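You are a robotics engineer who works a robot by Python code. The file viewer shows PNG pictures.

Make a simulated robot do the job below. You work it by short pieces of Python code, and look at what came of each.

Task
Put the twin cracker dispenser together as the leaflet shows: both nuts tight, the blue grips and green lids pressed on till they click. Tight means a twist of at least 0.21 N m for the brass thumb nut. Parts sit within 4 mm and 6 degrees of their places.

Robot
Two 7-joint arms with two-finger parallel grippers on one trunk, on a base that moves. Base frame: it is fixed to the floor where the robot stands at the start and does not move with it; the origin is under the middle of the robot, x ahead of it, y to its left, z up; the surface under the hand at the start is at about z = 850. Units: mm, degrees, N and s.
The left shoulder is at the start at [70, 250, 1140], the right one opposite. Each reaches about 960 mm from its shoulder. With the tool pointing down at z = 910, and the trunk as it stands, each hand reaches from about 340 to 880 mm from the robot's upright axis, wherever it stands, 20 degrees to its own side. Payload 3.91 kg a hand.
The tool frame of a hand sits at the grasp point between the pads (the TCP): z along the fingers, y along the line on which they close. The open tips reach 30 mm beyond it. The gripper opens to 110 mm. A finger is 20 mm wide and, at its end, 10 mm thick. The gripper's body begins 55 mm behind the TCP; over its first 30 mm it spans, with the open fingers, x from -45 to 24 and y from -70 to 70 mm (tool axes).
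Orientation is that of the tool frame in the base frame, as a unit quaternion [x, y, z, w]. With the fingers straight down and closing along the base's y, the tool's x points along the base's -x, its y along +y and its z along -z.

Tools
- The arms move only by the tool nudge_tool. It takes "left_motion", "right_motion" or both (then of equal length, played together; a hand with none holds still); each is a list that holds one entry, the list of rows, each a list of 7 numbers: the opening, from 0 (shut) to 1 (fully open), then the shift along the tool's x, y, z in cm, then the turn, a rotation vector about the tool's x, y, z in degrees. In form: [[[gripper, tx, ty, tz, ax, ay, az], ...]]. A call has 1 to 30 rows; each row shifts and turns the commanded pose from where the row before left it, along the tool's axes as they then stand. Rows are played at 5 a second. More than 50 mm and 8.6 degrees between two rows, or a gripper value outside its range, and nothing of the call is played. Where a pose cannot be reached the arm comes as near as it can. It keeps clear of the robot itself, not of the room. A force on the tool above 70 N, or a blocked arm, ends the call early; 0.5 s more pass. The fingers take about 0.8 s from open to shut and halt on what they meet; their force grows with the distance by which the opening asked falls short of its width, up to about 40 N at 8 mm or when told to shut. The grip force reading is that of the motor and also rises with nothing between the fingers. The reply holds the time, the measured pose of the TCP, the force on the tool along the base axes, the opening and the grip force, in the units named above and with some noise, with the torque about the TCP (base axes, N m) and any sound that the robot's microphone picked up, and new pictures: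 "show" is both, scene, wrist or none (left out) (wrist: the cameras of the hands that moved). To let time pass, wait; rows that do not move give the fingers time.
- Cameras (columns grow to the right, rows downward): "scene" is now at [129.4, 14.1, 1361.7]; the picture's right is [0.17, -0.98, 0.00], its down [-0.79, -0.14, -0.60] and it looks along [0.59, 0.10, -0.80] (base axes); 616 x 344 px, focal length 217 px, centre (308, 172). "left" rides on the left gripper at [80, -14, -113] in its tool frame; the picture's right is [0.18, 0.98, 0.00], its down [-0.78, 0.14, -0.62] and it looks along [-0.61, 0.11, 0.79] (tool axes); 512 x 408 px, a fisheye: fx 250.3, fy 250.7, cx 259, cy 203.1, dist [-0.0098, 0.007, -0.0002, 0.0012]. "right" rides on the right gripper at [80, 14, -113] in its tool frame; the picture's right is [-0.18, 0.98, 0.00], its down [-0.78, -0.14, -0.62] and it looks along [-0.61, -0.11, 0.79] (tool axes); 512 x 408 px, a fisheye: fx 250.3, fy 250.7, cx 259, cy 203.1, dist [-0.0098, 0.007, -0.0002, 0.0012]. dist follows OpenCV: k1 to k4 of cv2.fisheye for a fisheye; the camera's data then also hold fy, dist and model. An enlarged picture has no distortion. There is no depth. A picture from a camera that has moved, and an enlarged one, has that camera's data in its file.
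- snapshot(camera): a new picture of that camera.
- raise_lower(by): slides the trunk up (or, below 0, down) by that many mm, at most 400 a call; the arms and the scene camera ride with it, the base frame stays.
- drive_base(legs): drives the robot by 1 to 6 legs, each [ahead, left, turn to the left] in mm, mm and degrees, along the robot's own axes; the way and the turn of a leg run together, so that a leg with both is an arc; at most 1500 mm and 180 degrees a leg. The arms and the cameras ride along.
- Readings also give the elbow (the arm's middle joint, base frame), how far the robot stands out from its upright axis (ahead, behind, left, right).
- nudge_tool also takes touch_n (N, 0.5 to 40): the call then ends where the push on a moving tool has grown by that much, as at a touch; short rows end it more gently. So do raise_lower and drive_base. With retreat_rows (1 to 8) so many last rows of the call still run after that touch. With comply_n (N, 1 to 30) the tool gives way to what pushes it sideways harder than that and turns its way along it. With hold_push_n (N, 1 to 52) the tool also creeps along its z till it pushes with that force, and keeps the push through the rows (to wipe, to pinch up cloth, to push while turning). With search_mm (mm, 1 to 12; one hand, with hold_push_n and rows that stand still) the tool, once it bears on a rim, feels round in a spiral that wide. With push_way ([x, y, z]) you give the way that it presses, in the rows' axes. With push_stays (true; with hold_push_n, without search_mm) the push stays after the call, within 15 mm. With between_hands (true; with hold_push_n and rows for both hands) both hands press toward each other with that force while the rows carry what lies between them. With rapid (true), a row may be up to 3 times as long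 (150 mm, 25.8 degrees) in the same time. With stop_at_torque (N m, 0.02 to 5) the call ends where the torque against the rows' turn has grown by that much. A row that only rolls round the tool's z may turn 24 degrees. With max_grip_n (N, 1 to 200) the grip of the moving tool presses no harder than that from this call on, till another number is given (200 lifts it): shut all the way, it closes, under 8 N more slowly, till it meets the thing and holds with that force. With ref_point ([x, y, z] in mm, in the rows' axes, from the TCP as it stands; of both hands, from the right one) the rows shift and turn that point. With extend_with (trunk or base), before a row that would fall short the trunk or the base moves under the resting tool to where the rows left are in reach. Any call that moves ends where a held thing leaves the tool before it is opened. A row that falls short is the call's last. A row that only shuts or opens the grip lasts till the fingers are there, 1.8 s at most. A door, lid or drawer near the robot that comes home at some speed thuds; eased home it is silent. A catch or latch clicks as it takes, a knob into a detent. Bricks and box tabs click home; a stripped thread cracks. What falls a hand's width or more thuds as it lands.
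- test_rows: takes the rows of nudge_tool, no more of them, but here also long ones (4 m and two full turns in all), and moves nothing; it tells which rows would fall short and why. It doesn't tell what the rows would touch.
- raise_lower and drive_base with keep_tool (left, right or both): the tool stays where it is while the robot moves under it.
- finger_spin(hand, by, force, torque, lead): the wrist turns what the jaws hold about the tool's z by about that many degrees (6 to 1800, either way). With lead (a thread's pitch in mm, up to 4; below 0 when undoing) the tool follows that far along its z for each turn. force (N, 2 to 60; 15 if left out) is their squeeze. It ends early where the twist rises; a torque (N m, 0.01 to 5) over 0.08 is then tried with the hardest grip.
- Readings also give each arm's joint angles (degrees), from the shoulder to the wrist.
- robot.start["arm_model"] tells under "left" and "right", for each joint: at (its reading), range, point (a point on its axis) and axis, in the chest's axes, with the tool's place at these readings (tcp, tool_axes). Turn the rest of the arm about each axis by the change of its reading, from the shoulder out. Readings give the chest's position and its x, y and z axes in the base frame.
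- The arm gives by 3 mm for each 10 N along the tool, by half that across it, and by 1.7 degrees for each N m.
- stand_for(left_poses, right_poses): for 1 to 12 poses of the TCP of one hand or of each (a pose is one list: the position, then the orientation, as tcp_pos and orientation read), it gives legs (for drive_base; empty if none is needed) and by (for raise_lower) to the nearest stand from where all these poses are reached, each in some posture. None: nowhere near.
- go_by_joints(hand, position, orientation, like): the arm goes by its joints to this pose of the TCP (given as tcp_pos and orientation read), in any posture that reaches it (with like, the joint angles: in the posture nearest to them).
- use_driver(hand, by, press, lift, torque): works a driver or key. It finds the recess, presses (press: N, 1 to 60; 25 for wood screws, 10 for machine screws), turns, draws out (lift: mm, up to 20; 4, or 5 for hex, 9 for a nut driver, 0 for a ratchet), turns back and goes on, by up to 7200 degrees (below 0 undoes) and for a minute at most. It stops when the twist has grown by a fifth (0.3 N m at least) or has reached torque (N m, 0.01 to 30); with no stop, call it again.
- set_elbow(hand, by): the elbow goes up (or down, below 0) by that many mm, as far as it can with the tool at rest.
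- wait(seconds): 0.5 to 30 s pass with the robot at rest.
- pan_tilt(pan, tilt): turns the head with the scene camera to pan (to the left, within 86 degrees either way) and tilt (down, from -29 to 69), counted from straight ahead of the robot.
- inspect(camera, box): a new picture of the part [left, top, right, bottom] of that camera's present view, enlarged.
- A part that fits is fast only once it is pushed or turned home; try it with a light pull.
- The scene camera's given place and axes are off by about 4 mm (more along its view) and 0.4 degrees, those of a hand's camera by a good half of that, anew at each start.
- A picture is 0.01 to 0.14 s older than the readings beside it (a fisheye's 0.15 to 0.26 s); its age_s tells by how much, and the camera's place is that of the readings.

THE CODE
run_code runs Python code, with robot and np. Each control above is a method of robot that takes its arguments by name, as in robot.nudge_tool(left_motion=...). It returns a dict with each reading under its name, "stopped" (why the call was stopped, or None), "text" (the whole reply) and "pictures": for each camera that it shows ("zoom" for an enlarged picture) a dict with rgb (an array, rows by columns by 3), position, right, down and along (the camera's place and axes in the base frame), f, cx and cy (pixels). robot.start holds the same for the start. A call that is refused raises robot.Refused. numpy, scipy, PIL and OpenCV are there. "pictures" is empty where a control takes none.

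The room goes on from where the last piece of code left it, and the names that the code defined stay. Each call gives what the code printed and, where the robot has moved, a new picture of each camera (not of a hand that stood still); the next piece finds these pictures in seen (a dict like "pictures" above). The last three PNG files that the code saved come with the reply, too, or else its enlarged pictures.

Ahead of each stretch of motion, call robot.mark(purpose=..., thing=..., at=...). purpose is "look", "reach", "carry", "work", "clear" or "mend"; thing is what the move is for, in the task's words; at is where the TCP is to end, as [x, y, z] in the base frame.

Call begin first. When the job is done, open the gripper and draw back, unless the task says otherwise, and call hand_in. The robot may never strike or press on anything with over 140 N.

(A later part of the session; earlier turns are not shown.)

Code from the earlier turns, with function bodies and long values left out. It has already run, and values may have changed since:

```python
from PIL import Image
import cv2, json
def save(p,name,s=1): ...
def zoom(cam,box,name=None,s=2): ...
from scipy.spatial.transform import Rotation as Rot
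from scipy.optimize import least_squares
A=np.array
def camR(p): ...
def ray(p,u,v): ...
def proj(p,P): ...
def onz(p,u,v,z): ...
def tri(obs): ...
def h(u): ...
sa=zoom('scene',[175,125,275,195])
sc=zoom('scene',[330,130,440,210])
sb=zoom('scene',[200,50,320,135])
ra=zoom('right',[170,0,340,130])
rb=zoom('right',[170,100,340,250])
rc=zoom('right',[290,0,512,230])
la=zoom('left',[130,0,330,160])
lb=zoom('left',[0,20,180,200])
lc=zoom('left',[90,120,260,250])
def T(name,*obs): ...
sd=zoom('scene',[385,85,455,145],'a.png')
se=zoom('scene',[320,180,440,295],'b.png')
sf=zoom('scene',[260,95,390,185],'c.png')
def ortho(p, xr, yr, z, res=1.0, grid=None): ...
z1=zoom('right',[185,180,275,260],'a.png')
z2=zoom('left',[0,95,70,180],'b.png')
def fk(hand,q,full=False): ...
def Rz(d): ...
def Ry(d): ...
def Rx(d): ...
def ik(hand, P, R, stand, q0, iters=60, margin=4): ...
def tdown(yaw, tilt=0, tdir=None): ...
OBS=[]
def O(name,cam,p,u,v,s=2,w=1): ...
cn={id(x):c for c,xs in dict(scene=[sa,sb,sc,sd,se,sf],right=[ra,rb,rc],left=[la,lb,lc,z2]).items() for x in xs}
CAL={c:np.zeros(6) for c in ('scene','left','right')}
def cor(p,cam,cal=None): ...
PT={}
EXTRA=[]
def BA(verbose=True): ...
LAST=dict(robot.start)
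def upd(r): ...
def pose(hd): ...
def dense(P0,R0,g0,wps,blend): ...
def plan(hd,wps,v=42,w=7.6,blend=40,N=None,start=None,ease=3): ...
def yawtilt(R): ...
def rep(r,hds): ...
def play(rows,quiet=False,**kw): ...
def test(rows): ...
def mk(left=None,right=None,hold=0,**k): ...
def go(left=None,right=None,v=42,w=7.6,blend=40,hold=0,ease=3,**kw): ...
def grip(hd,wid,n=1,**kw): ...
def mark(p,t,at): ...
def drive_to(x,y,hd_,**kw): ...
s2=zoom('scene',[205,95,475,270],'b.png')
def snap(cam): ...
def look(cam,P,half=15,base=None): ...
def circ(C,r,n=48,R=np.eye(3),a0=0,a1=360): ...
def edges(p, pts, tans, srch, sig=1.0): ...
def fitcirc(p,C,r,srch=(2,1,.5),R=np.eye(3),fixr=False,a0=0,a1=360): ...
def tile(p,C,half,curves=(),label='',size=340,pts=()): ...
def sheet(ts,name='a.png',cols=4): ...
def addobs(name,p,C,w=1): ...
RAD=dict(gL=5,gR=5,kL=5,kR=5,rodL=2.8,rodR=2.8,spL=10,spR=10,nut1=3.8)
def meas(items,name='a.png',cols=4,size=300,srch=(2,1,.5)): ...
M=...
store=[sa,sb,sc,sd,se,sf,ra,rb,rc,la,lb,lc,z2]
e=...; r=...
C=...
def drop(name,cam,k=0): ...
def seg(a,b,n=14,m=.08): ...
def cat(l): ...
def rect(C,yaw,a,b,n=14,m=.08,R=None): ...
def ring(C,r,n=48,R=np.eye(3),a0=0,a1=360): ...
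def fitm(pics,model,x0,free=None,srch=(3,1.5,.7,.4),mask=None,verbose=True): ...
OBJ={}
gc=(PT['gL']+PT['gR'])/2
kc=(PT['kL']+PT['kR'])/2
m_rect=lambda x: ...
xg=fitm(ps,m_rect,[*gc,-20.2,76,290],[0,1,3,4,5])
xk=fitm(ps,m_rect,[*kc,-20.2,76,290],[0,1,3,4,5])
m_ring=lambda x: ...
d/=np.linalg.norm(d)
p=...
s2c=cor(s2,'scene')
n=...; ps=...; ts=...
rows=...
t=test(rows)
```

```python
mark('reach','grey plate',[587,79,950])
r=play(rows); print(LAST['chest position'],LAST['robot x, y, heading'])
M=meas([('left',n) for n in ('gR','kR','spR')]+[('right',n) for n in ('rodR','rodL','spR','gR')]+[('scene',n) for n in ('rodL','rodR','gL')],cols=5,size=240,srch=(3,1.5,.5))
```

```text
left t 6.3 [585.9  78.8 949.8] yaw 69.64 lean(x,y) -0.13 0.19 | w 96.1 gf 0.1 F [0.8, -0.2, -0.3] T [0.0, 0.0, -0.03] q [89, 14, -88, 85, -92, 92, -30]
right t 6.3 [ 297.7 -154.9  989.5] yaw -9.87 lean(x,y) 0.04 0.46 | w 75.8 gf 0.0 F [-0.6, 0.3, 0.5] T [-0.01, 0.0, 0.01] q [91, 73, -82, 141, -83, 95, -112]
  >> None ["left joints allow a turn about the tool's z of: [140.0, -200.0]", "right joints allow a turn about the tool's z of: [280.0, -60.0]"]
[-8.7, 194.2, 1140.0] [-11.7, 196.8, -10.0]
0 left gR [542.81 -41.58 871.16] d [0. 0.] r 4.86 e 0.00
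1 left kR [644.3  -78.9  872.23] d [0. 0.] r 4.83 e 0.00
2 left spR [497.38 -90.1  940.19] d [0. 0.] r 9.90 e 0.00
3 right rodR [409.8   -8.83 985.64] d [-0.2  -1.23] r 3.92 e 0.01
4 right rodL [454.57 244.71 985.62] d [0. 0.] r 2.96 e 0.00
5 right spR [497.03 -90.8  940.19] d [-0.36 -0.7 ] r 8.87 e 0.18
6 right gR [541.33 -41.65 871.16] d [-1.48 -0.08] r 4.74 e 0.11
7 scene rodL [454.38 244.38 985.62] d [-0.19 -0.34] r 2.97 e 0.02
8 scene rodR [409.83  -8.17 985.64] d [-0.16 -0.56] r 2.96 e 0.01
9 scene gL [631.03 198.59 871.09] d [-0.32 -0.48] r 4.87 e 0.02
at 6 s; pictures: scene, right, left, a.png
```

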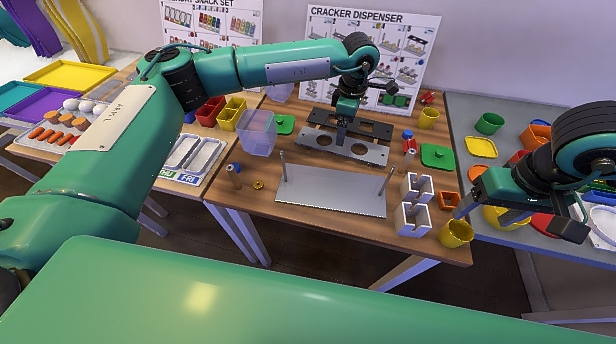

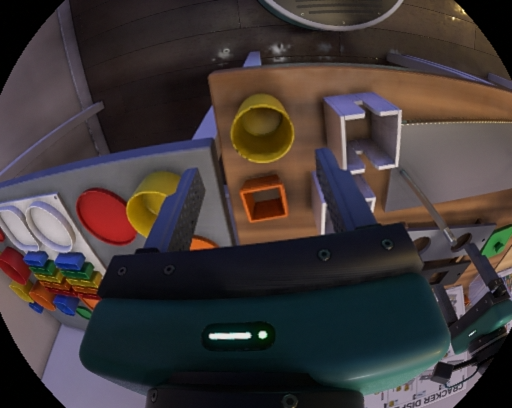

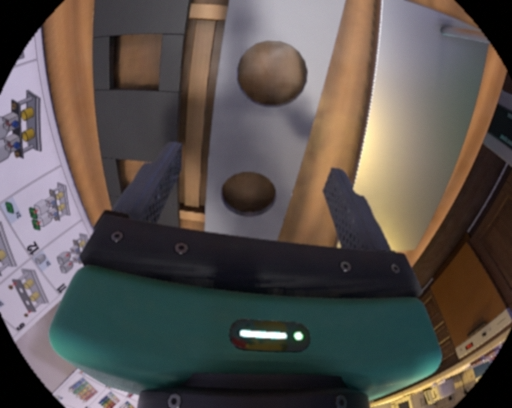

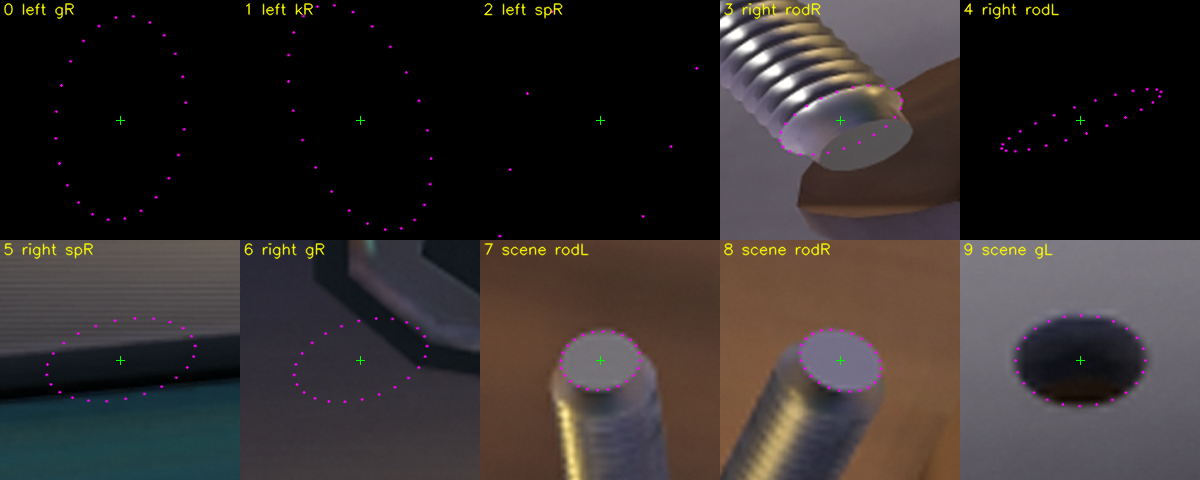

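```python
n,p,C=M[3]; C,r,e=fitcirc(p,C+A([2.0,2.0,0]),2.96,(1,.5,.3),fixr=True); print(C,e); M[3]=(n,p,C); t3=tile(p,C,9,[circ(C,r,24)],'rodR',300,[C])
for i in (3,7,8,9): addobs(*M[i])
d=(PT['gL']-PT['gR']); d/=np.linalg.norm(d); gc=(PT['gL']+PT['gR'])/2
PT['gA']=gc+56*d; PT['gB']=gc-56*d; RAD.update(gA=26.2,gB=26.2)
M=meas([('left','gA'),('left','gB'),('scene','gA'),('scene','gB')],size=300,srch=(4,2,1,.4))
im=np.array(Image.open('a.png'))
ts=[t3]
M2=[]
for n,pp in (('gA',rc),('gB',rc),('gA',lb),('gB',lb)):
    p=cor(pp,cn[id(pp)]); C,r,e=fitcirc(p,PT[n],26.2,(2,1,.5)); print(n,C,r,e); M2.append((n,p,C))
zt=zoom('left',[200,0,400,12],'b.png',1)
Image.fromarray(np.hstack([im,t3])).save('a.png')
```

```text
[413.74  -6.34 985.64] 0.016713834599443877
0 left gA [605.79 134.13 871.11] d [-0.63  2.83] r 25.47 e 0.02
1 left gB [567.58  30.33 871.14] d [-0.16  4.14] r 25.75 e 0.09
2 scene gA [606.17 130.87 871.11] d [-0.25 -0.43] r 26.16 e 0.05
3 scene gB [567.36  25.54 871.14] d [-0.38 -0.66] r 26.18 e 0.03
gA [605.97 131.09 871.11] 25.62850925429407 0.1036503995123381
gB [567.14  25.71 871.14] 25.723086828663625 0.06193732145945105
gA [606.06 131.49 871.11] 25.645842665600256 0.09339859824525981
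gB [567.4   26.62 871.14] 25.75395685631821 0.05268264004949584
at 6 s; pictures: b.png, a.png
```

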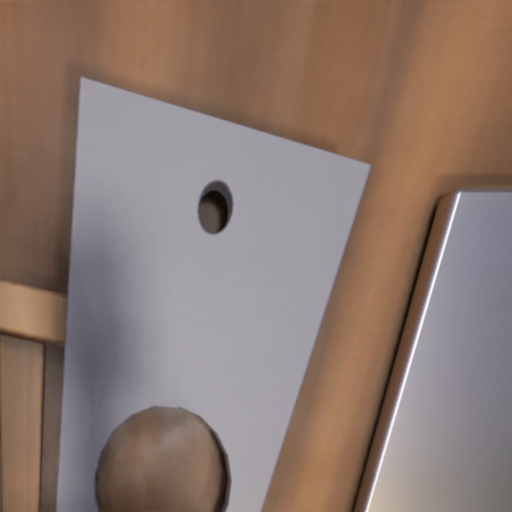

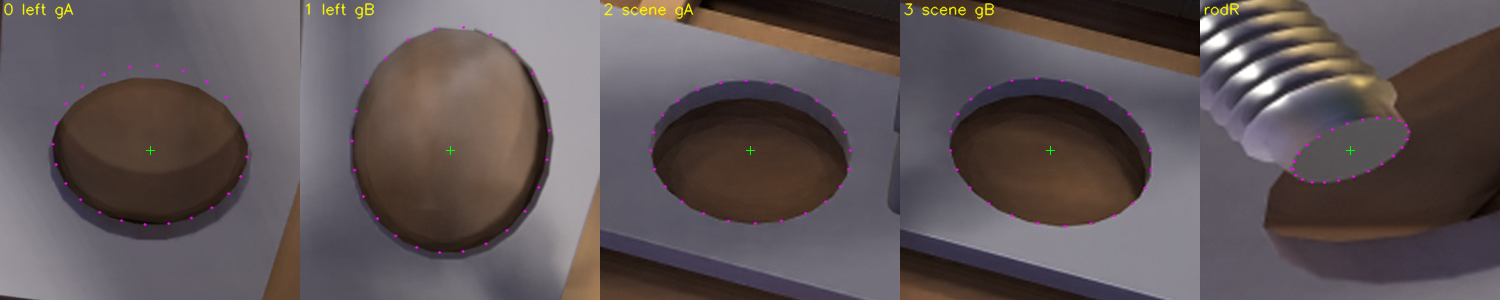

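```python
def look(cam,P,half=15,base=None):
    b=snap(cam) if base is None else base
    uv=proj(b,P); d=np.linalg.norm(A(P)-b['position']); H,W=b['rgb'].shape[:2]
    hp=max(half/d*b['f'],8)
    if cam=='scene': hp=max(hp*d/((A(P)-b['position'])@b['along']),8)
    if cam!='scene' and uv[1]<hp*.3:
        k=min(hp+(6-uv[1])*1.15,200); u=np.clip(uv[0],k,W-k); box=[int(u-k),0,int(u+k),12]
    else:
        u=np.clip(uv[0],hp,W-hp); v=np.clip(uv[1],hp,H-hp)
        box=[int(max(0,round(u-hp))),int(max(0,round(v-hp))),int(min(W,round(u+hp))),int(min(H,round(v+hp)))]
    return cor(robot.inspect(camera=cam,box=box)['pictures']['zoom'],cam)
p=cor(zt,'left'); C0=onz(p,215,207,871.1); C,r,e=fitcirc(p,C0,4.86,(.8,.4),fixr=True); print(C0,C,PT['gR']); addobs('gR',p,C)
ts=[tile(p,C,9,[circ(C,r,24)],'gR',300,[C])]
O('gFR','left',zt,81,77,1,.7); O('bFR','left',zt,459,191,1,.5)
for i in (2,3): addobs(*M[i])
EXTRA.append(lambda P,c:np.r_[((P['gA']+P['gB'])-(P['gL']+P['gR']))/.5,(P['gA'][2]-P['gB'][2])/.2] if 'gA' in P else [0.])
BA(False)
for n in('gA','gB'):
    c=(PT['gL']+PT['gR'])/2+(56 if n=='gA' else -56)*d; PT[n]=c
    p=look('left',c,40); C,r,e=fitcirc(p,c,26.2,(1,.6,.3),fixr=True); print(n,C,C-c,e); ts.append(tile(p,C,36,[circ(C,r,36)],n,400,[C])); M2.append((n,p,C))
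ts[0]=cv2.resize(ts[0],(400,400)); sheet(ts); print(CAL)
```

```text
[542.49 -37.22 871.1 ] [542.52 -37.14 871.1 ] [542.81 -41.58 871.16]
gA [603.98 130.64 870.86] [-0.41 -1.82  0.  ] 0.018635829222036843
gB [565.84  28.23 870.89] [0.12 0.88 0.  ] 0.14579871423247062
{'scene': array([ 0.68,  1.31, -3.78, -0.64,  0.13, -0.11]), 'left': array([ 0.69,  0.07, -0.43,  0.03,  0.16, -0.03]), 'right': array([ 0.57, -1.71, -0.58, -0.16,  0.09, -0.32])}
at 6 s; pictures: a.png
```

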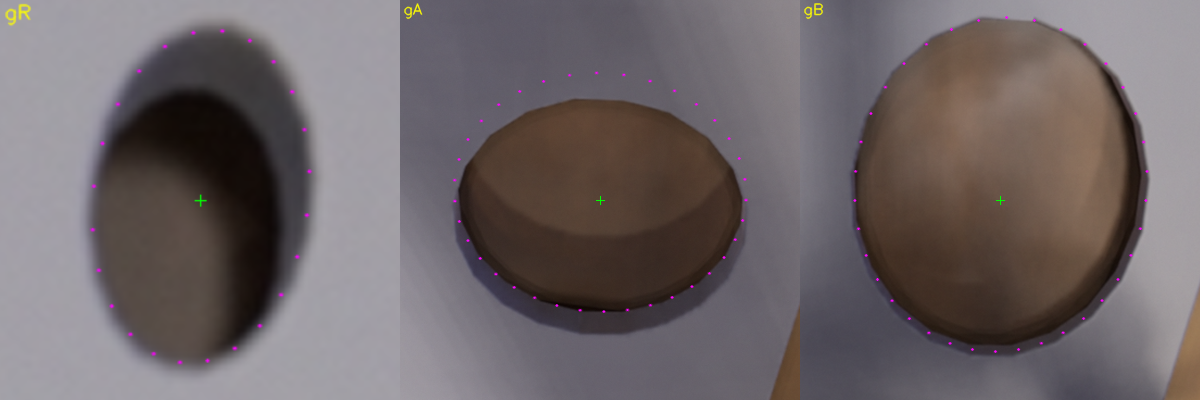

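```python
n,p,C=M2[-2]; C,r,e=fitcirc(p,C+7*d,26.2,(1.5,.8,.4),fixr=False); print(C,r,e); ts=[tile(p,C,36,[circ(C,r,36)],n,400,[C])]; addobs(n,p,C)
n,p,C=M2[-1]; C,r,e=fitcirc(p,C+.5*d,26.9,(.7,.4),fixr=False); print(C,r,e); ts+=[tile(p,C,36,[circ(C,r,36)],n,400,[C])]; addobs(n,p,C)
BA(); sheet(ts); print(np.linalg.norm(PT['rodL']-PT['rodR']),np.linalg.norm(PT['gL']-PT['gR']),np.linalg.norm(PT['kL']-PT['kR']))
```

```text
[605.08 135.99 870.85] 26.611829319054152 0.04477638315019597
[566.14  28.62 870.89] 26.616736386881485 0.041472942850631404
scene [-0.43  0.74 -3.01 -0.54  0.16 -0.13] +- [1.48 1.73 1.94 0.15 0.11 0.08]
left [ 1.61 -0.16  0.14 -0.01 -0.01 -0.16] +- [0.87 1.16 1.45 0.15 0.09 0.09]
right [ 1.83 -1.19 -0.95 -0.24  0.13 -0.32] +- [1.22 1.37 1.55 0.15 0.12 0.09]
bFL [517.83 251.17 862.98] +- [0.9  0.73 1.77] s1.3 r0.1 l0.4 l0.3
bFR [469.11 -31.92 863.05] +- [1.07 0.86 1.78] s1.0 r0.4 l0.5 r0.4 l0.1
bNL [393.19 272.5  863.  ] +- [1.14 0.92 1.78] s0.5 r0.4 l0.1
gA [604.36 133.87 873.3 ] +- [0.68 0.65 1.82] s0.7 l0.3
gB [566.05  28.36 873.27] +- [0.81 0.68 1.82] s0.2 l0.1
gFR [573.6  -66.51 873.01] +- [0.92 0.86 1.95] s0.3 r0.3 l0.3 l0.0
gL [628.82 200.86 873.15] +- [0.64 0.49 1.83] s0.2 r0.4 l0.4 l0.3 l0.3 s0.5 r0.3 l1.4 s0.2
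gNL [ 506.27  375.88 1209.19] +- [ 30.83  50.79 116.44] l0.0 l0.0
gR [541.55 -39.15 873.12] +- [0.9  0.77 1.81] s0.3 r0.2 l0.7 r0.3 s0.4 r0.3 l0.8 l0.0
gripL [499.32 396.63 870.16] +- [1.04 1.   2.53] s1.3 l0.3
gripR [ 641.32 -143.73  870.69] +- [3.36 1.21 4.59] s0.6 r0.2
kFR [ 674.31 -103.51  873.74] +- [1.21 0.95 2.16] s0.5 r0.4 l0.3
kL [730.26 163.8  874.1 ] +- [0.78 0.56 1.96] s0.0 l0.4 l0.4 s0.6 l1.6
kR [642.77 -76.17 874.11] +- [0.91 0.82 1.94] s0.2 r0.3 l0.4 l0.4 s0.4 r0.5 l1.8
nut1 [441.73 321.25 867.24] +- [0.96 0.78 1.75] s0.3 r0.4 l0.2 l0.1 s0.6 r0.1
rodL [452.86 246.11 987.37] +- [0.86 0.7  1.63] s0.2 r0.8 l0.2 s0.5 r0.3 s0.2
rodR [409.35  -5.43 987.54] +- [1.08 0.82 1.65] s0.5 s0.3 r0.3 r0.8 s0.2
spL [440.41 377.56 942.14] +- [0.91 0.89 1.72] s0.1 l0.2 s0.8
spR [496.32 -87.54 942.02] +- [1.05 0.91 1.74] s0.2 r0.5 s0.4 r0.5
255.2756183106107 255.38904910852298 255.41459040709546
at 6 s; pictures: a.png
```

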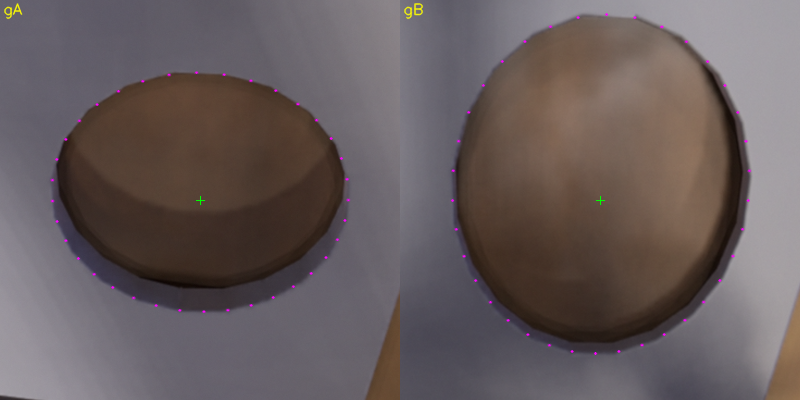

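```python
def uniq():
    U={}
    for o in OBS: U.setdefault((o[1],)+tuple(np.round(o[2]['position'],2)),o[2])
    return U
U=uniq(); ks=list(U)
for k in ks: print(k)
def rel(a,b):
    Ra,Rb=camR(a),camR(b); return Ra.T@(b['position']-a['position']),Rot.from_matrix(Ra.T@Rb)
L=[U[k] for k in ks if k[0]=='left']; R_=[U[k] for k in ks if k[0]=='right']; S_=[U[k] for k in ks if k[0]=='scene']
for nm,X,Y in(('S-L',S_,L),('S-R',S_,R_),('L-R',L,R_)):
    t0,r0=rel(X[0],Y[0]); t1,r1=rel(X[1],Y[1]); print(nm,t1-t0,np.degrees((r0.inv()*r1).as_rotvec()))
# mount from readings
for hd,ps,reads in(('left',[L[0],L[2]],[robot.start,LAST]),('right',[R_[0],R_[2]],[robot.start,LAST])):
    for p,rd in zip(ps,reads):
        R=Rot.from_quat(rd[hd+'_orientation']).as_matrix(); print(hd,R.T@(p['position']-A(rd[hd+'_tcp_pos'])),np.round(R.T@camR(p),4).T.ravel()*100)
print(LAST['left_orientation'],LAST['left_tcp_pos'])
```

```text
('scene', np.float64(129.4), np.float64(14.1), np.float64(1361.7))
('right', np.float64(404.6), np.float64(-110.3), np.float64(1223.3))
('left', np.float64(506.6), np.float64(374.3), np.float64(1209.4))
('scene', np.float64(117.7), np.float64(189.1), np.float64(1361.7))
('right', np.float64(366.8), np.float64(18.5), np.float64(1223.0))
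('left', np.float64(552.0), np.float64(478.6), np.float64(1210.1))
('right', np.float64(220.4), np.float64(-128.6), np.float64(1103.1))
('scene', np.float64(116.8), np.float64(185.1), np.float64(1362.1))
('left', np.float64(572.9), np.float64(-2.1), np.float64(1062.3))
S-L [ 0.03 -1.02 -0.44] [ 0.11 -0.18 -0.09]
S-R [0.45 0.66 0.07] [-0.09 -0.12 -0.07]
L-R [-0.62 -2.67  2.17] [-0.13  0.08  0.03]
left [  79.52  -14.8  -111.44] [ 17.89  98.38  -0.18 -77.49  13.97 -61.65 -60.63  11.17  78.75]
left [  80.11  -15.59 -112.74] [ 17.86  98.39  -0.23 -77.54  13.93 -61.59 -60.56  11.18  78.79]
right [  81.33   14.57 -113.07] [-17.9   98.38  -0.2  -77.55 -14.23 -61.52 -60.55 -10.85  78.84]
right [  80.74   13.57 -113.44] [-17.88  98.38   0.19 -77.6  -13.99 -61.51 -60.48 -11.15  78.85]
[-0.571, 0.821, 0.002, 0.0] [585.9, 78.8, 949.8]
at 6 s; pictures: none, as the robot has not moved
```

```python
POSE={}
def pkey(cam,p): return (cam,)+tuple(np.round(A(p['position'],float),2).tolist())+tuple(np.round(A(p['along']),4).tolist())
def cor(p,cam,cal=None):
    p=dict(p); 
    if 'raw' in p: p=dict(p['raw'],rgb=p.get('rgb'))
    c=CAL[cam]+POSE.get(pkey(cam,p),0); R=camR(p); U,_,Vt=np.linalg.svd(R); R=U@Vt
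    R2=R@Rot.from_rotvec(np.radians(c[3:])).as_matrix()
    q=dict(p); q.update(position=A(p['position'])+R@c[:3],right=R2[:,0],down=R2[:,1],along=R2[:,2],cam=cam,raw={k:x for k,x in p.items() if k not in('rgb','_g')}); return q
def BA(verbose=True,show=None):
    npos={}
    for o in OBS: npos.setdefault(o[0],set()).add(pkey(o[1],o[2]))
    names=sorted(n for n in npos if len(npos[n])>1); obs=[o for o in OBS if o[0] in names]
    for n in names:
        if n not in PT: PT[n]=tri([(cor(o[2],o[1]),o[3],o[4]) for o in obs if o[0]==n])[0]
    cams=list(CAL); keys=list(dict.fromkeys(pkey(o[1],o[2]) for o in obs)); K=len(keys); o3=18+6*K
    x0=np.r_[np.concatenate([CAL[c] for c in cams]),np.concatenate([POSE.get(k,np.zeros(6)) for k in keys]),np.concatenate([PT[n] for n in names])]
    ix={n:i for i,n in enumerate(names)}; pr=[]
    for n,c,p,u,v,w in obs:
        R=camR(p); U,_,Vt=np.linalg.svd(R); R=U@Vt; o,d=ray(p,u,v); d=np.linalg.solve(camR(p),d); d/=np.linalg.norm(d); pr.append((R,o,d))
    Rs=A([x[0] for x in pr]); Os=A([x[1] for x in pr]); Ds=A([x[2] for x in pr]); ci=A([cams.index(o[1]) for o in obs]); pi=A([ix[o[0]] for o in obs]); W=A([o[5] for o in obs],float); ki=A([keys.index(pkey(o[1],o[2])) for o in obs])
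    def err(x):
        C=x[:18].reshape(3,6)[ci]+x[18:o3].reshape(-1,6)[ki]; P=x[o3:].reshape(-1,3); dR=Rot.from_rotvec(np.radians(C[:,3:])).as_matrix()
        o=Os+np.einsum('nij,nj->ni',Rs,C[:,:3]); d=np.einsum('nij,njk,nk->ni',Rs,dR,Ds); v=P[pi]-o
        return v-d*(v*d).sum(1)[:,None], np.linalg.norm(v,axis=1)
    sg=A([[3,3,4,.3,.3,.3],[1.8,1.8,2.5,.2,.2,.2],[1.8,1.8,2.5,.2,.2,.2]]); sp=A([[.4]*3+[.05]*3 if k[0]=='scene' else [.5]*3+[.09]*3 for k in keys])
    def res(x):
        e,dist=err(x); C=x[:18].reshape(3,6); P=dict(zip(names,x[o3:].reshape(-1,3))); ex=[np.atleast_1d(f(P,dict(zip(cams,C)))) for f in EXTRA]
        r=(e*(W/(0.05+dist*0.0003))[:,None]); nr=np.linalg.norm(r,axis=1)[:,None]; r=r/(1+(nr/2)**2)**.25
        return np.concatenate([r.ravel(),(C/sg).ravel(),(x[18:o3].reshape(-1,6)/sp).ravel()]+ex)
    s=least_squares(res,x0,max_nfev=40); x=s.x
    for i,c in enumerate(cams): CAL[c]=x[6*i:6*i+6]
    for i,k in enumerate(keys): POSE[k]=x[18+6*i:24+6*i]
    for n in names: PT[n]=x[o3:].reshape(-1,3)[ix[n]]
    e,dist=err(x); e=np.linalg.norm(e,axis=1)
    if verbose:
        sd_=np.sqrt(np.diag(np.linalg.pinv(s.jac.T@s.jac)))
        for i,c in enumerate(cams): print(c,CAL[c],'+-',sd_[6*i:6*i+6])
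        for n in names:
            if show is None or n in show: print(n,PT[n],'+-',sd_[o3+3*ix[n]:o3+3+3*ix[n]],' '.join('%s%.1f'%(o[1][0],ee) for o,ee in zip(obs,e) if o[0]==n))
EXTRA.append(lambda P,c:[(P['gL'][2]-P['kL'][2])/.5,(np.linalg.norm(P['rodL']-P['rodR'])-np.linalg.norm(P['gL']-P['gR']))/.15])
BA(show=['gL','gR','gA','gB','rodL','rodR','kL','kR','bFR','spR'])
gc=(PT['gL']+PT['gR'])/2; d=PT['gL']-PT['gR']; print(gc,np.degrees(np.arctan2(d[1],d[0])),np.linalg.norm(d))
```

```text
scene [ 0.06  0.69 -1.89 -0.48  0.1  -0.13] +- [1.26 1.34 1.79 0.1  0.08 0.08]
left [ 0.62  1.01  1.11  0.16  0.04 -0.08] +- [0.82 1.08 1.32 0.11 0.09 0.1 ]
right [ 2.14 -0.72 -0.11 -0.18  0.15 -0.32] +- [1.09 1.15 1.42 0.11 0.09 0.09]
bFR [470.14 -31.47 863.51] +- [0.99 0.9  1.59] s0.6 r0.3 l0.3 r0.4 l0.1
gA [605.1  133.7  873.26] +- [0.74 0.69 1.61] s0.1 l0.0
gB [566.87  28.67 873.23] +- [0.81 0.76 1.61] s0.1 l0.0
gL [629.65 201.05 873.23] +- [0.68 0.63 1.62] s0.1 r0.2 l0.1 l0.0 l0.0 s0.1 r0.1 l0.6 s0.0
gR [542.36 -38.77 873.19] +- [0.88 0.85 1.6 ] s0.2 r0.1 l0.2 r0.2 s0.1 r0.1 l0.5 l0.0
kL [731.11 164.13 874.05] +- [0.68 0.64 1.67] s0.3 l0.1 l0.2 s0.1 l0.3
kR [643.52 -75.69 874.2 ] +- [0.84 0.88 1.66] s0.1 r0.0 l0.1 l0.1 s0.1 r0.0 l0.7
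rodL [453.78 246.1  987.2 ] +- [0.86 0.75 1.47] s0.1 r0.5 l0.0 s0.1 r0.1 s0.0
rodR [410.01  -5.31 987.29] +- [1.01 0.89 1.48] s0.1 s0.1 r0.1 r0.0 s0.1
spR [497.23 -87.21 941.89] +- [0.96 0.94 1.52] s0.2 r0.1 s0.0 r0.1
[586.01  81.14 873.21] 69.99847527316628 255.21959665914164
at 6 s; pictures: none, as the robot has not moved
```

```python
mark('reach','grey plate',[586,81,894])
r=go(left=[([586,81.1,894],tdown(70),94/110)],v=25)
r=grip('left',0)
def held(hd,cam,P):
    p,R=pose(hd); return R.T@(A(P)-p)
M=meas([('left','gR'),('scene','gL'),('scene','gR')],size=300,srch=(3,1.5,.5))
```

```text
left t 7.6 [587.   81.  893.4] yaw 70.05 lean(x,y) 0.35 0.10 | w 95.1 gf 0.1 F [-0.7, 0.0, -0.3] T [0.01, 0.01, 0.0] q [84, 15, -90, 85, -96, 88, -30]
  >> None ["left joints allow a turn about the tool's z of: [140.0, -200.0]"]
left t 8.6 [586.8  81.  893.5] yaw 70.05 lean(x,y) 0.28 0.20 | w 79.3 gf 40.1 F [0.3, 0.8, -0.3] T [-0.01, -0.01, 0.04] q [84, 15, -90, 85, -96, 88, -30]
  >> None ["left joints allow a turn about the tool's z of: [140.0, -200.0]"]
0 left gR [543.58 -40.7  873.19] d [ 1.23 -1.93] r 4.94 e 0.00
1 scene gL [630.33 200.43 873.23] d [ 0.68 -0.62] r 4.86 e 0.02
2 scene gR [542.82 -39.41 873.19] d [ 0.47 -0.64] r 4.88 e 0.02
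at 9 s; pictures: scene, left, a.png
```

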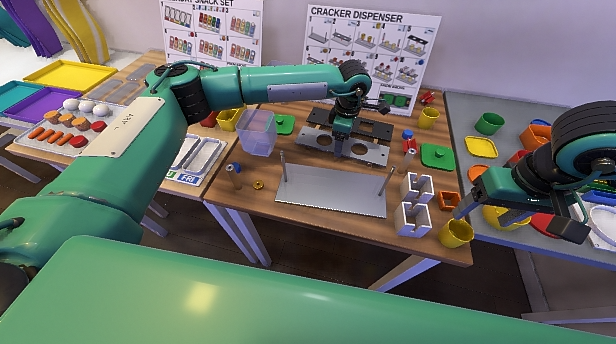

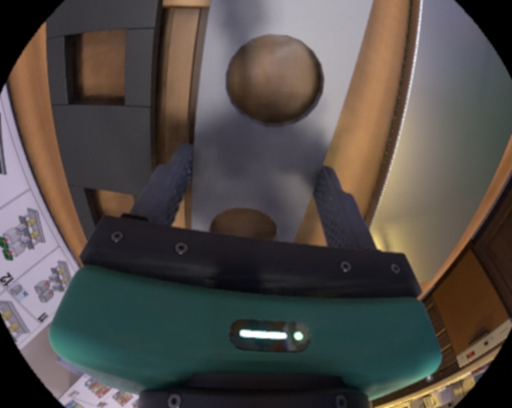

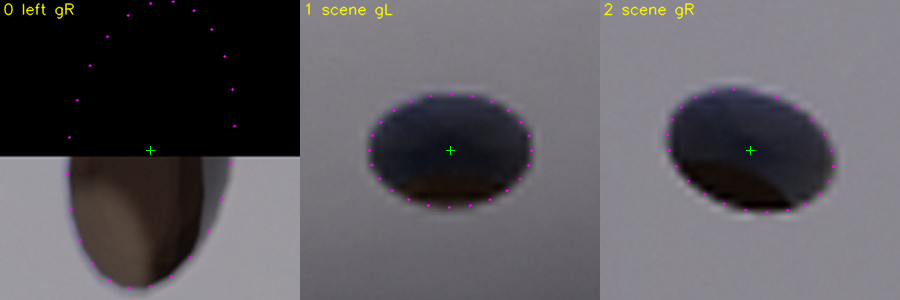

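```python
def yawof(a,b): return np.degrees(np.arctan2(a[1]-b[1],a[0]-b[0]))
hL,hR=M[1][2],M[2][2]
zg=look('scene',A([549,95,880]),30); t1=tile(zg,A([549,95,880]),28,size=400)
P,R=pose('left'); off=R.T@((hL+hR)/2-P); print('plate centre in tool',off,yawof(hL,hR))
rc_=(PT['rodL']+PT['rodR'])/2; ry=yawof(PT['rodL'],PT['rodR']); print(rc_,ry)
Rt=tdown(ry-(yawof(hL,hR)-70.05)); Pt=rc_+A([0,0,6+7])-Rt@off; print(Pt)
mark('carry','grey plate',Pt)
r=go(left=[(P+A([0,0,60]),None),(A([540,92,1035]),tdown(74)),(Pt+A([0,0,12]),Rt),(Pt,)],v=34,blend=45)
ts=[t1]
for cam,n in (('scene','rodL'),('scene','rodR'),('right','rodR')):
    p=look(cam,PT[n]+A([0,0,8]),30); ts.append(tile(p,PT[n]+A([0,0,8]),28,size=400,pts=[PT[n]],label=cam+n))
sheet(ts,cols=2)
```

```text
plate centre in tool [ 0.63  0.11 20.29] 69.95479210677401
[431.89 120.4  987.24] 80.12370081499016
[ 432.11  121.   1020.53]
left t 11.2 [ 431.7  121.5 1021.2] yaw 80.18 lean(x,y) -0.25 -0.06 | w 79.3 gf 40.2 F [-0.8, -0.1, -0.7] T [-0.01, 0.02, -0.01] q [94, 21, -83, 114, -84, 96, 4]
  >> None ["left joints allow a turn about the tool's z of: [170.0, -170.0]"]
at 11 s; pictures: scene, left, a.png
```

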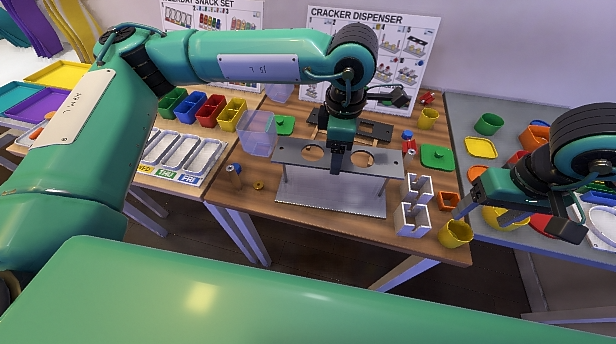

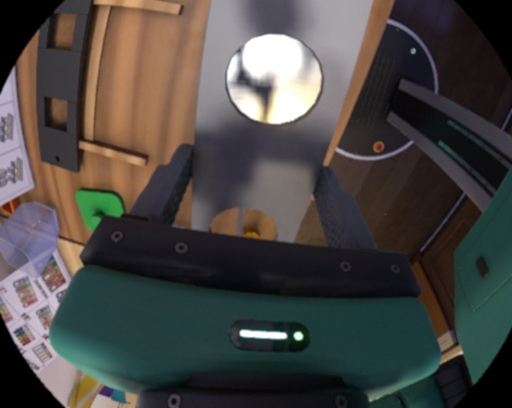

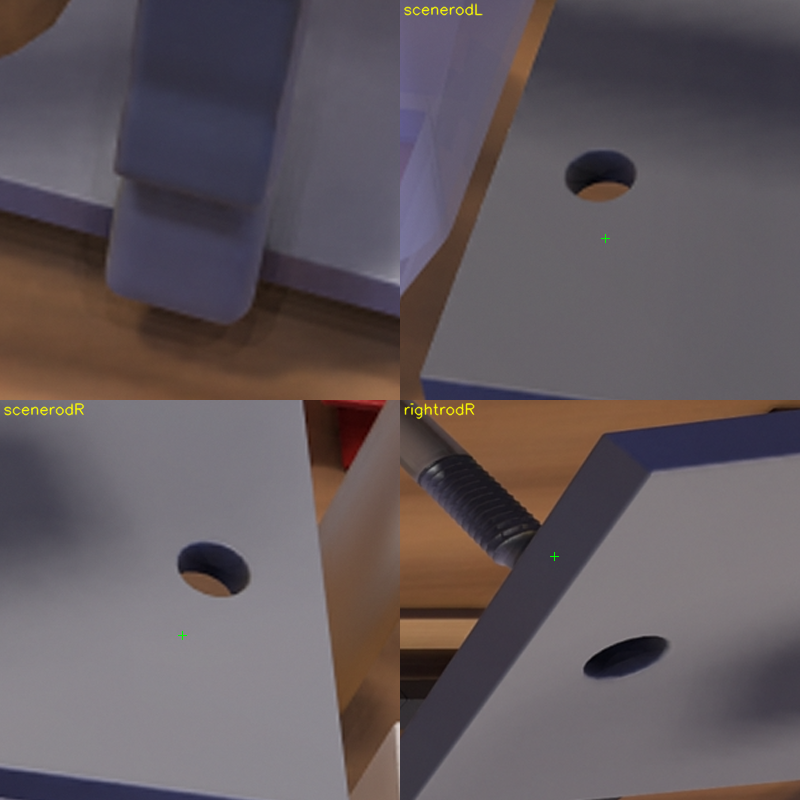

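```python
def anchor(items,srch=(1.5,.7,.4),tol=.08):
    bs={};ts=[]
    for cam,n in items:
        if cam not in bs: bs[cam]=snap(cam)
        r0=RAD[n]; p=look(cam,PT[n],max(14,r0*1.8),bs[cam]); C,r,e=fitcirc(p,PT[n],r0,srch)
        ok=abs(r-r0)<.25+.02*r0 and 0<e<tol and np.linalg.norm(C-PT[n])<3
        print(cam,n,(C-PT[n])[:2],'r %.2f e %.2f'%(r,e),'' if ok else 'REJECTED')
        if ok: addobs(n,p,C)
anchor([('scene',n) for n in('kL','kR','spL','spR','nut1')]+[('right','rodR')][:0]+[('left','kL')])
BA(False)
P,R=pose('left'); ts=[]; H={}
for cam,n,s_ in (('scene','rodL',-1),('scene','rodR',1),('right','rodR',1)):
    c=P+R@(off+A([s_*127.6,0,0])); p=look(cam,c,15); C,r,e=fitcirc(p,c,4.86,(2,1,.4)); H[cam,n]=(p,C)
    print(cam,n,C,'hole-rod',C-PT[n],r,e); ts.append(tile(p,C,9,[circ(C,r,24)],n,300,[C]))
X,e=tri([(p,*proj(p,C)) for p,C in (H['scene','rodR'],H['right','rodR'])]); print('tri R',X-PT['rodR'],e)
p=cor(robot.inspect(camera='left',box=[110,0,470,12])['pictures']['zoom'],'left'); c=P+R@(off+A([127.6,0,0])); C,r,e=fitcirc(p,c,4.86,(2,1,.4)); print('left',C-PT['rodR'],r,e); ts.append(tile(p,C,9,[circ(C,r,24),circ(PT['rodR'],2.96,16)],'left',300,[C]))
sheet(ts)
```

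```text
scene kL [ 0.11 -0.32] r 4.77 e 0.03 
scene kR [-0.1  -0.29] r 4.81 e 0.02 
scene spL [ 0.36 -0.23] r 9.90 e 0.02 
scene spR [-0.09 -0.17] r 9.97 e 0.03 
scene nut1 [ 0.18 -0.36] r 4.36 e 0.01 
left kL [ 0.38 -0.93] r 4.17 e 0.08 REJECTED
scene rodL [ 453.22  245.84 1000.69] hole-rod [-0.55 -0.25 13.48] 4.842698119175887 0.018229437524171246
scene rodR [ 410.81   -5.27 1001.14] hole-rod [ 0.81  0.04 13.82] 4.873908587612753 0.017137517994138696
right rodR [ 409.41   -3.58 1001.14] hole-rod [-0.59  1.73 13.82] 3.7668016784107605 0.10009966432723853
tri R [-0.77  1.04 14.68] [0.74 0.74]
left [ 1.96 -0.83 13.82] 4.897258450557891 0.022131008506291926
at 11 s; pictures: a.png
```

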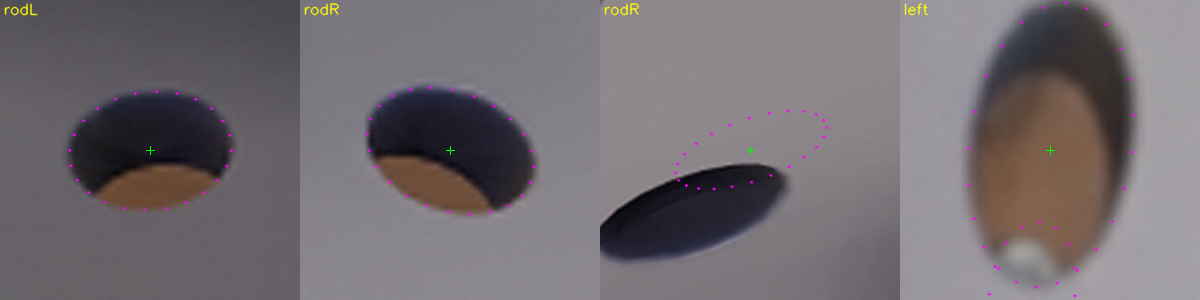

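```python
pl,Cl=p,C
def untile(p,C,half,size,x,y):
    uv=proj(p,C); sc_=max(np.linalg.norm(proj(p,A(C)+p['right'])-uv),np.linalg.norm(proj(p,A(C)+p['down'])-uv)); k=size/(2*half*sc_)
    return uv+(A([x,y])-size/2)/k
p,C=H['right','rodR']; uv=untile(p,C,9,300,692-600,213); C0=onz(p,*uv,C[2]); C2,r,e=fitcirc(p,C0,4.86,(.6,.3),fixr=True); print(C0,C2,r,e)
ps_,Cs=H['scene','rodR']
X,e=tri([(p,*proj(p,C2)),(ps_,*proj(ps_,Cs)),(pl,*proj(pl,Cl))]); print('3 cams',X-PT['rodR'],e)
X,e=tri([(p,*proj(p,C2)),(ps_,*proj(ps_,Cs))]); print('2 cams',X-PT['rodR'],e)
# rod shafts as the scene sees them now
ts=[tile(p,C2,9,[circ(C2,r,24)],'r',300,[C2])]
def cyl(C,r,z0,z1,p,n=12):
    v=A(C)-p['position']; s=A([-v[1],v[0],0]); s/=np.linalg.norm(s)
    return cat([seg([*(A(C)+k*r*s)[:2],z0],[*(A(C)+k*r*s)[:2],z1],n) for k in(1,-1)])
pr_=look('right',PT['rodR']-A([0,0,20]),25)
ts.append(tile(pr_,PT['rodR']-A([0,0,15]),20,[cyl(PT['rodR'],4,950,985,pr_)[0]],'rod',300))
sheet(ts); print(LAST['left_torque'],LAST['left_wrist_force'])
```

```text
[ 415.46   -5.1  1001.14] [ 415.45   -5.19 1001.14] 4.86 0.02815576337925131
3 cams [ 2.09 -0.8  14.16] [1.44 1.34 0.12]
2 cams [ 2.19 -0.85 14.12] [1.39 1.39]
[-0.01, 0.02, -0.01] [-0.8, -0.1, -0.7]
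at 11 s; pictures: a.png
```

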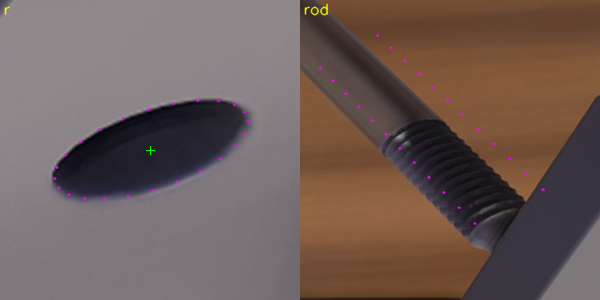

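```python
old=[o for o in OBS if o[1]=='right' and o[0]=='rodR'][-1]; a=old[2]; b=pr_['raw']
t,r=rel(a,b); print('reported change of right cam',t,np.degrees(r.as_rotvec()),'POSE',POSE[pkey('right',a)])
print(LAST['right_tcp_pos'],LAST['right_orientation'],LAST['right_joint angles'],LAST['chest position'],LAST['chest axes'])
# lateral offset of rod in this picture
x=fitm([pr_],lambda x:cyl(PT['rodR']+A([x[0],x[1],0]),x[2],950,968,pr_),[1.5,-1.5,4],None,(1.5,.8,.4))
v=PT['rodR']-pr_['position']; s=A([-v[1],v[0],0]); s/=np.linalg.norm(s); print('lateral dir',s,'rod',x[:2]@s[:2],'hole',(C2-PT['rodR'])@s)
for n in('rodL','rodR'):
    p=look('scene',PT[n]-A([0,0,70]),25); x=fitm([p],lambda x:cyl(PT[n]+A([x[0],x[1],0]),x[2],895,925,p),[0,0,4],None,(1.5,.8,.4)); v=PT[n]-p['position']; s=A([-v[1],v[0],0]); s/=np.linalg.norm(s); print(n,'lateral dir',s,'rod',x[:2]@s[:2],'hole',(H['scene',n][1]-PT[n])@s)
uv=untile(pl,Cl,9,300,1022-900,238); print('left: far edge of tip',onz(pl,*uv,987.3)-PT['rodR'],'hole',Cl-PT['rodR'])
```

```text
reported change of right cam [-0.4   0.22  0.3 ] [0.04 0.   0.03] POSE [ 0.03 -0.43  0.06  0.04 -0.   -0.04]
[297.9, -155.3, 989.3] [0.086, 0.996, 0.004, 0.0] [90.4, 73.2, -82.3, 140.8, -83.6, 94.6, -112.1] [-8.1, 194.1, 1142.6] [[0.9849, -0.173, -0.0035], [0.173, 0.9849, 0.0012], [0.0033, -0.0018, 1.0]]
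fit [ 1.48 -1.46  3.93] med err 0.01
lateral dir [-0.54  0.84  0.  ] rod -2.028044243446744 hole -2.8449040509168366
fit [ 0.01 -0.07  3.96] med err 0.02
rodL lateral dir [-0.18  0.98  0.  ] rod -0.06944061853911883 hole -0.1497027095289122
fit [0.01 0.01 3.95] med err 0.01
rodR lateral dir [0.54 0.84 0.  ] rod 0.012761154463701125 hole 0.4729746917895786
left: far edge of tip [ 1.04 -2.29 -0.02] hole [ 1.96 -0.83 13.82]
at 11 s; pictures: 150_zoom.png, 152_zoom.png
```

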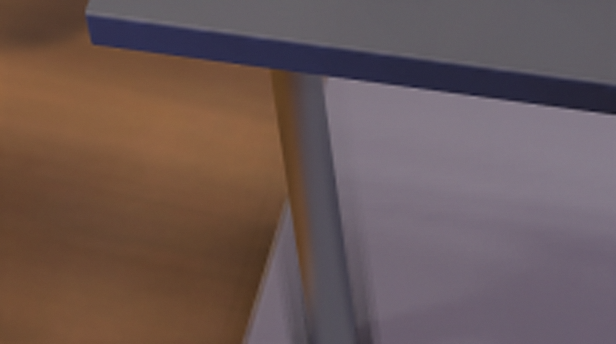

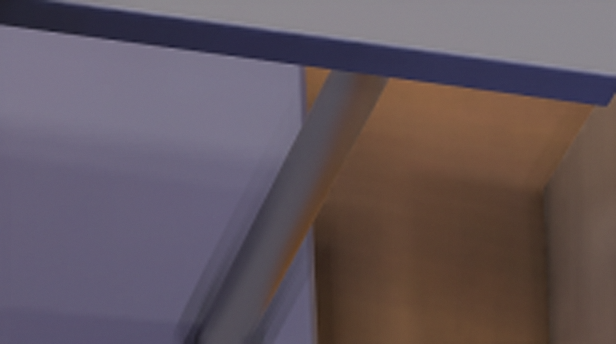

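```python
DIRTY=set(pkey(o[1],o[2]) for o in OBS)-set(list(dict.fromkeys(pkey(o[1],o[2]) for o in OBS))[:3])
src=None
def wait(s=.5):
    r=upd(robot.wait(seconds=s)); return r
import inspect as _i
def BA(verbose=True,show=None):
    npos={}
    for o in OBS: npos.setdefault(o[0],set()).add(pkey(o[1],o[2]))
    names=sorted(n for n in npos if len(npos[n])>1); obs=[o for o in OBS if o[0] in names]
    for n in names:
        if n not in PT: PT[n]=tri([(cor(o[2],o[1]),o[3],o[4]) for o in obs if o[0]==n])[0]
    cams=list(CAL); keys=list(dict.fromkeys(pkey(o[1],o[2]) for o in obs)); K=len(keys); o3=18+6*K
    x0=np.r_[np.concatenate([CAL[c] for c in cams]),np.concatenate([POSE.get(k,np.zeros(6)) for k in keys]),np.concatenate([PT[n] for n in names])]
    ix={n:i for i,n in enumerate(names)}; pr=[]
    for n,c,p,u,v,w in obs:
        R=camR(p); U,_,Vt=np.linalg.svd(R); R=U@Vt; o,d=ray(p,u,v); d=np.linalg.solve(camR(p),d); d/=np.linalg.norm(d); pr.append((R,o,d))
    Rs=A([x[0] for x in pr]); Os=A([x[1] for x in pr]); Ds=A([x[2] for x in pr]); ci=A([cams.index(o[1]) for o in obs]); pi=A([ix[o[0]] for o in obs]); W=A([o[5] for o in obs],float); ki=A([keys.index(pkey(o[1],o[2])) for o in obs])
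    def err(x):
        C=x[:18].reshape(3,6)[ci]+x[18:o3].reshape(-1,6)[ki]; P=x[o3:].reshape(-1,3); dR=Rot.from_rotvec(np.radians(C[:,3:])).as_matrix()
        o=Os+np.einsum('nij,nj->ni',Rs,C[:,:3]); d=np.einsum('nij,njk,nk->ni',Rs,dR,Ds); v=P[pi]-o
        return v-d*(v*d).sum(1)[:,None], np.linalg.norm(v,axis=1)
    sg=A([[3,3,4,.3,.3,.3],[1.8,1.8,2.5,.2,.2,.2],[1.8,1.8,2.5,.2,.2,.2]])
    sp=A([[.4]*3+[.05]*3 if k[0]=='scene' else ([1.6]*3+[.25]*3 if k in DIRTY else [.4]*3+[.06]*3) for k in keys])
    def res(x):
        e,dist=err(x); C=x[:18].reshape(3,6); P=dict(zip(names,x[o3:].reshape(-1,3))); ex=[np.atleast_1d(f(P,dict(zip(cams,C)))) for f in EXTRA]
        r=(e*(W/(0.05+dist*0.0003))[:,None]); nr=np.linalg.norm(r,axis=1)[:,None]; r=r/(1+(nr/2)**2)**.25
        return np.concatenate([r.ravel(),(C/sg).ravel(),(x[18:o3].reshape(-1,6)/sp).ravel()]+ex)
    s=least_squares(res,x0,max_nfev=40); x=s.x
    for i,c in enumerate(cams): CAL[c]=x[6*i:6*i+6]
    for i,k in enumerate(keys): POSE[k]=x[18+6*i:24+6*i]
    for n in names: PT[n]=x[o3:].reshape(-1,3)[ix[n]]
    e,dist=err(x); e=np.linalg.norm(e,axis=1)
    if verbose:
        sd_=np.sqrt(np.diag(np.linalg.pinv(s.jac.T@s.jac)))
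        for i,c in enumerate(cams): print(c,CAL[c],'+-',sd_[6*i:6*i+6])
        for n in names:
            if show is None or n in show: print(n,PT[n],'+-',sd_[o3+3*ix[n]:o3+3+3*ix[n]],' '.join('%s%.1f'%(o[1][0],ee) for o,ee in zip(obs,e) if o[0]==n))
r=wait(); rep(r,['left','right'])
anchor([('scene',n) for n in('kL','kR','spL','spR','nut1')])
P,R=pose('left'); ts=[]
ps={}
for key,cam,c0 in (('sL','scene',H['scene','rodL'][1]),('sR','scene',H['scene','rodR'][1]),('rR','right',C2),('lR','left',Cl)):
    p=look(cam,c0,15) if cam!='left' else cor(robot.inspect(camera='left',box=[110,0,470,12])['pictures']['zoom'],'left')
    C,r,e=fitcirc(p,c0,4.86,(1.2,.6,.3),fixr=True); print(key,C,C-c0,e); ps[key]=(p,C); ts.append(tile(p,C,9,[circ(C,r,24)],key,300,[C]))
    addobs('h1'+key[1],p,C)
for n,(x,y) in dict(hN1=(0,0)).items(): pass
# the plate's centre line must be the tool's x axis: cup hole in the left camera
c=P+R@(off+A([56,0,0])); p=look('left',c,36); C,r,e=fitcirc(p,c,26.4,(2,1,.4)); print('cup hole in tool',R.T@(C-P),r,e); addobs('h1B',p,C)
p=look('scene',c,36); C,r,e=fitcirc(p,c,26.2,(1.5,.8,.4)); print('scene cup hole in tool',R.T@(C-P),r,e); addobs('h1B',p,C)
BA(show=['rodL','rodR','h1R','h1B','bFR'])
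print('R',PT['h1R']-PT['rodR'],'in tool',R.T@(PT['h1R']-P),R.T@(PT['h1B']-P))
p=cor(ps['sL'][0],'scene'); uv=proj(ps['sL'][0],ps['sL'][1]); print('L',onz(p,*uv,PT['h1R'][2]-.4)-PT['rodL'])
sheet(ts)
```

```text
left t 11.7 [ 431.8  121.4 1021.5] yaw 80.18 lean(x,y) -0.34 -0.13 | w 79.3 gf 40.6 F [-0.2, -0.2, -1.7] T [-0.03, 0.01, -0.02] q [94, 21, -83, 114, -84, 96, 4]
right t 11.7 [ 297.7 -155.2  989.4] yaw -9.87 lean(x,y) 0.04 0.46 | w 75.8 gf 0.0 F [0.6, -0.5, -0.4] T [0.0, 0.0, 0.0] q [90, 73, -82, 141, -84, 95, -112]
scene kL [ 0.13 -0.24] r 4.77 e 0.03 
scene kR [-0.06 -0.24] r 4.81 e 0.02 
scene spL [ 0.23 -0.16] r 9.90 e 0.02 
scene spR [-0.09 -0.14] r 9.97 e 0.03 
scene nut1 [ 0.11 -0.26] r 4.36 e 0.01 
sL [ 453.86  245.5  1000.69] [ 0.63 -0.34  0.  ] 0.019328648347736167
sR [ 411.22   -5.8  1001.14] [ 0.41 -0.54  0.  ] 0.016157145636074753
rR [ 413.69   -4.83 1001.14] [-1.75  0.36  0.  ] 0.11348785099533008
lR [ 411.86   -6.38 1001.14] [-0.1  -0.24  0.  ] 0.04659846645165022
cup hole in tool [57.75 -1.81 20.28] 25.683226234415883 0.08356558025839946
scene cup hole in tool [56.78 -0.97 20.28] 25.94453168477437 0.04121873766612085
scene [ 0.43  0.35 -0.98 -0.48  0.11 -0.1 ] +- [1.09 1.27 1.75 0.1  0.08 0.09]
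left [ 0.57  1.88  1.25  0.19  0.01 -0.09] +- [0.8  1.02 1.26 0.11 0.09 0.1 ]
right [ 2.6  -0.89  0.52 -0.2   0.1  -0.32] +- [1.03 1.14 1.34 0.11 0.1  0.1 ]
bFR [470.29 -31.63 863.76] +- [0.9  0.77 1.72] s0.6 r0.3 l0.2 r0.5 l0.0
h1B [ 423.54   64.93 1001.09] +- [0.83 0.64 1.53] l0.0 s0.0
h1R [ 411.72   -5.92 1001.11] +- [0.87 0.75 1.5 ] s0.1 r0.0 l0.0
rodL [454.18 245.4  987.18] +- [0.73 0.62 1.53] s0.1 r0.5 l0.0 s0.1 r0.0 s0.1
rodR [410.28  -5.57 987.28] +- [0.87 0.74 1.54] s0.1 s0.1 r0.1 r0.0 s0.1
R [ 1.45 -0.35 13.83] in tool [128.81  -2.04  20.81] [56.98 -1.6  20.59]
L [ 0.01 -0.36 13.52]
at 12 s; pictures: scene, a.png
```

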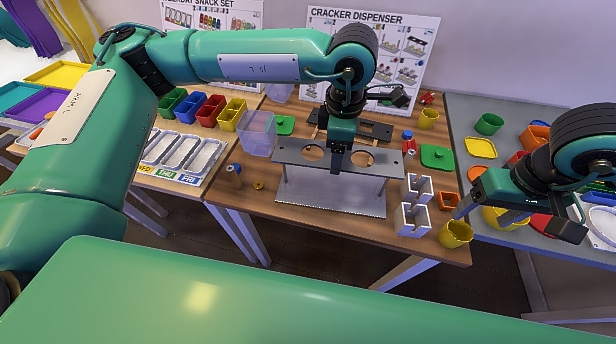

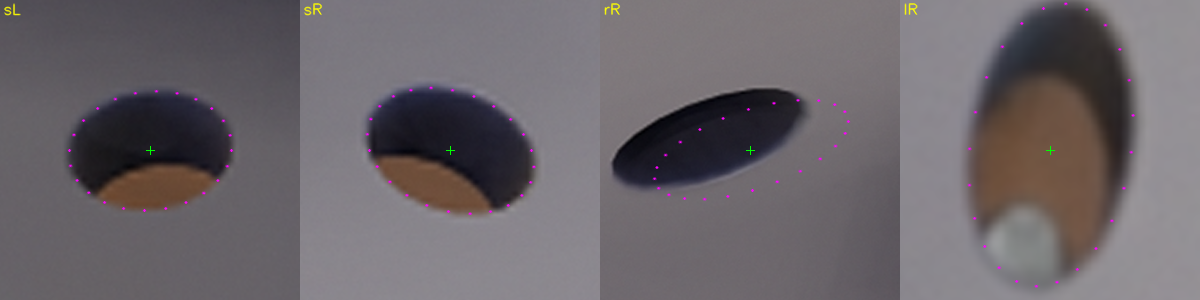

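```python
drop('h1R','right')
def rel_to(hd,dP,dyaw=0,dR=None):
    P,R=pose(hd); return (P+A(dP,float),(Rz(dyaw) if dR is None else dR)@R)
mark('carry','grey plate',[431,121.5,895])
P,R=pose('left'); R1=Rz(-.3)@R; P1=P+A([-.7,.35,-3])
r=go(left=[(P1,R1),(P1+A([0,0,-28]),)],v=5,ease=1,blend=1,touch_n=6)
```

```text
left t 13.4 [431.4 120.  989.1] yaw 80.18 lean(x,y) -0.25 -0.06 | w 79.3 gf 40.3 F [0.1, -0.4, -0.8] T [-0.01, 0.0, -0.01] q [91, 21, -85, 115, -87, 94, 4]
  >> None ["left joints allow a turn about the tool's z of: [170.0, -170.0]"]
at 13 s; pictures: scene, left
```

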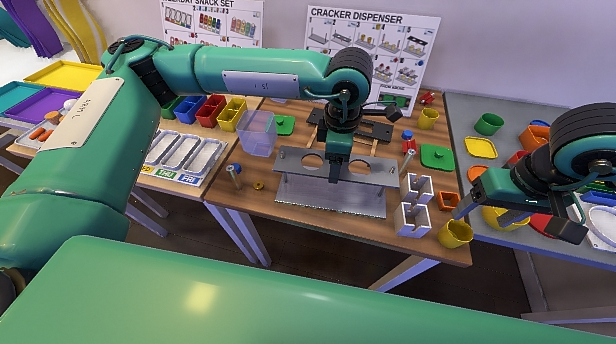

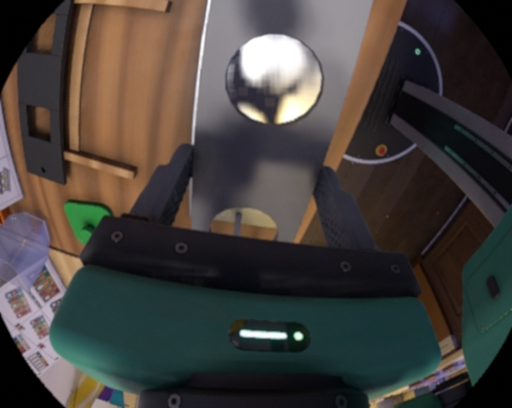

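```python
P,R=pose('left')
r=go(left=[(A([P[0],P[1],889]),)],v=5,ease=1,touch_n=5)
```

```text
left t 17.9 [431.5 119.5 892.3] yaw 80.18 lean(x,y) 0.07 -0.09 | w 79.3 gf 40.0 F [0.3, -0.3, 2.5] T [0.26, -0.1, 0.07] q [84, 21, -93, 114, -98, 88, 4]
  >> None ["left joints allow a turn about the tool's z of: [170.0, -170.0]"]
at 18 s; pictures: scene, left
```

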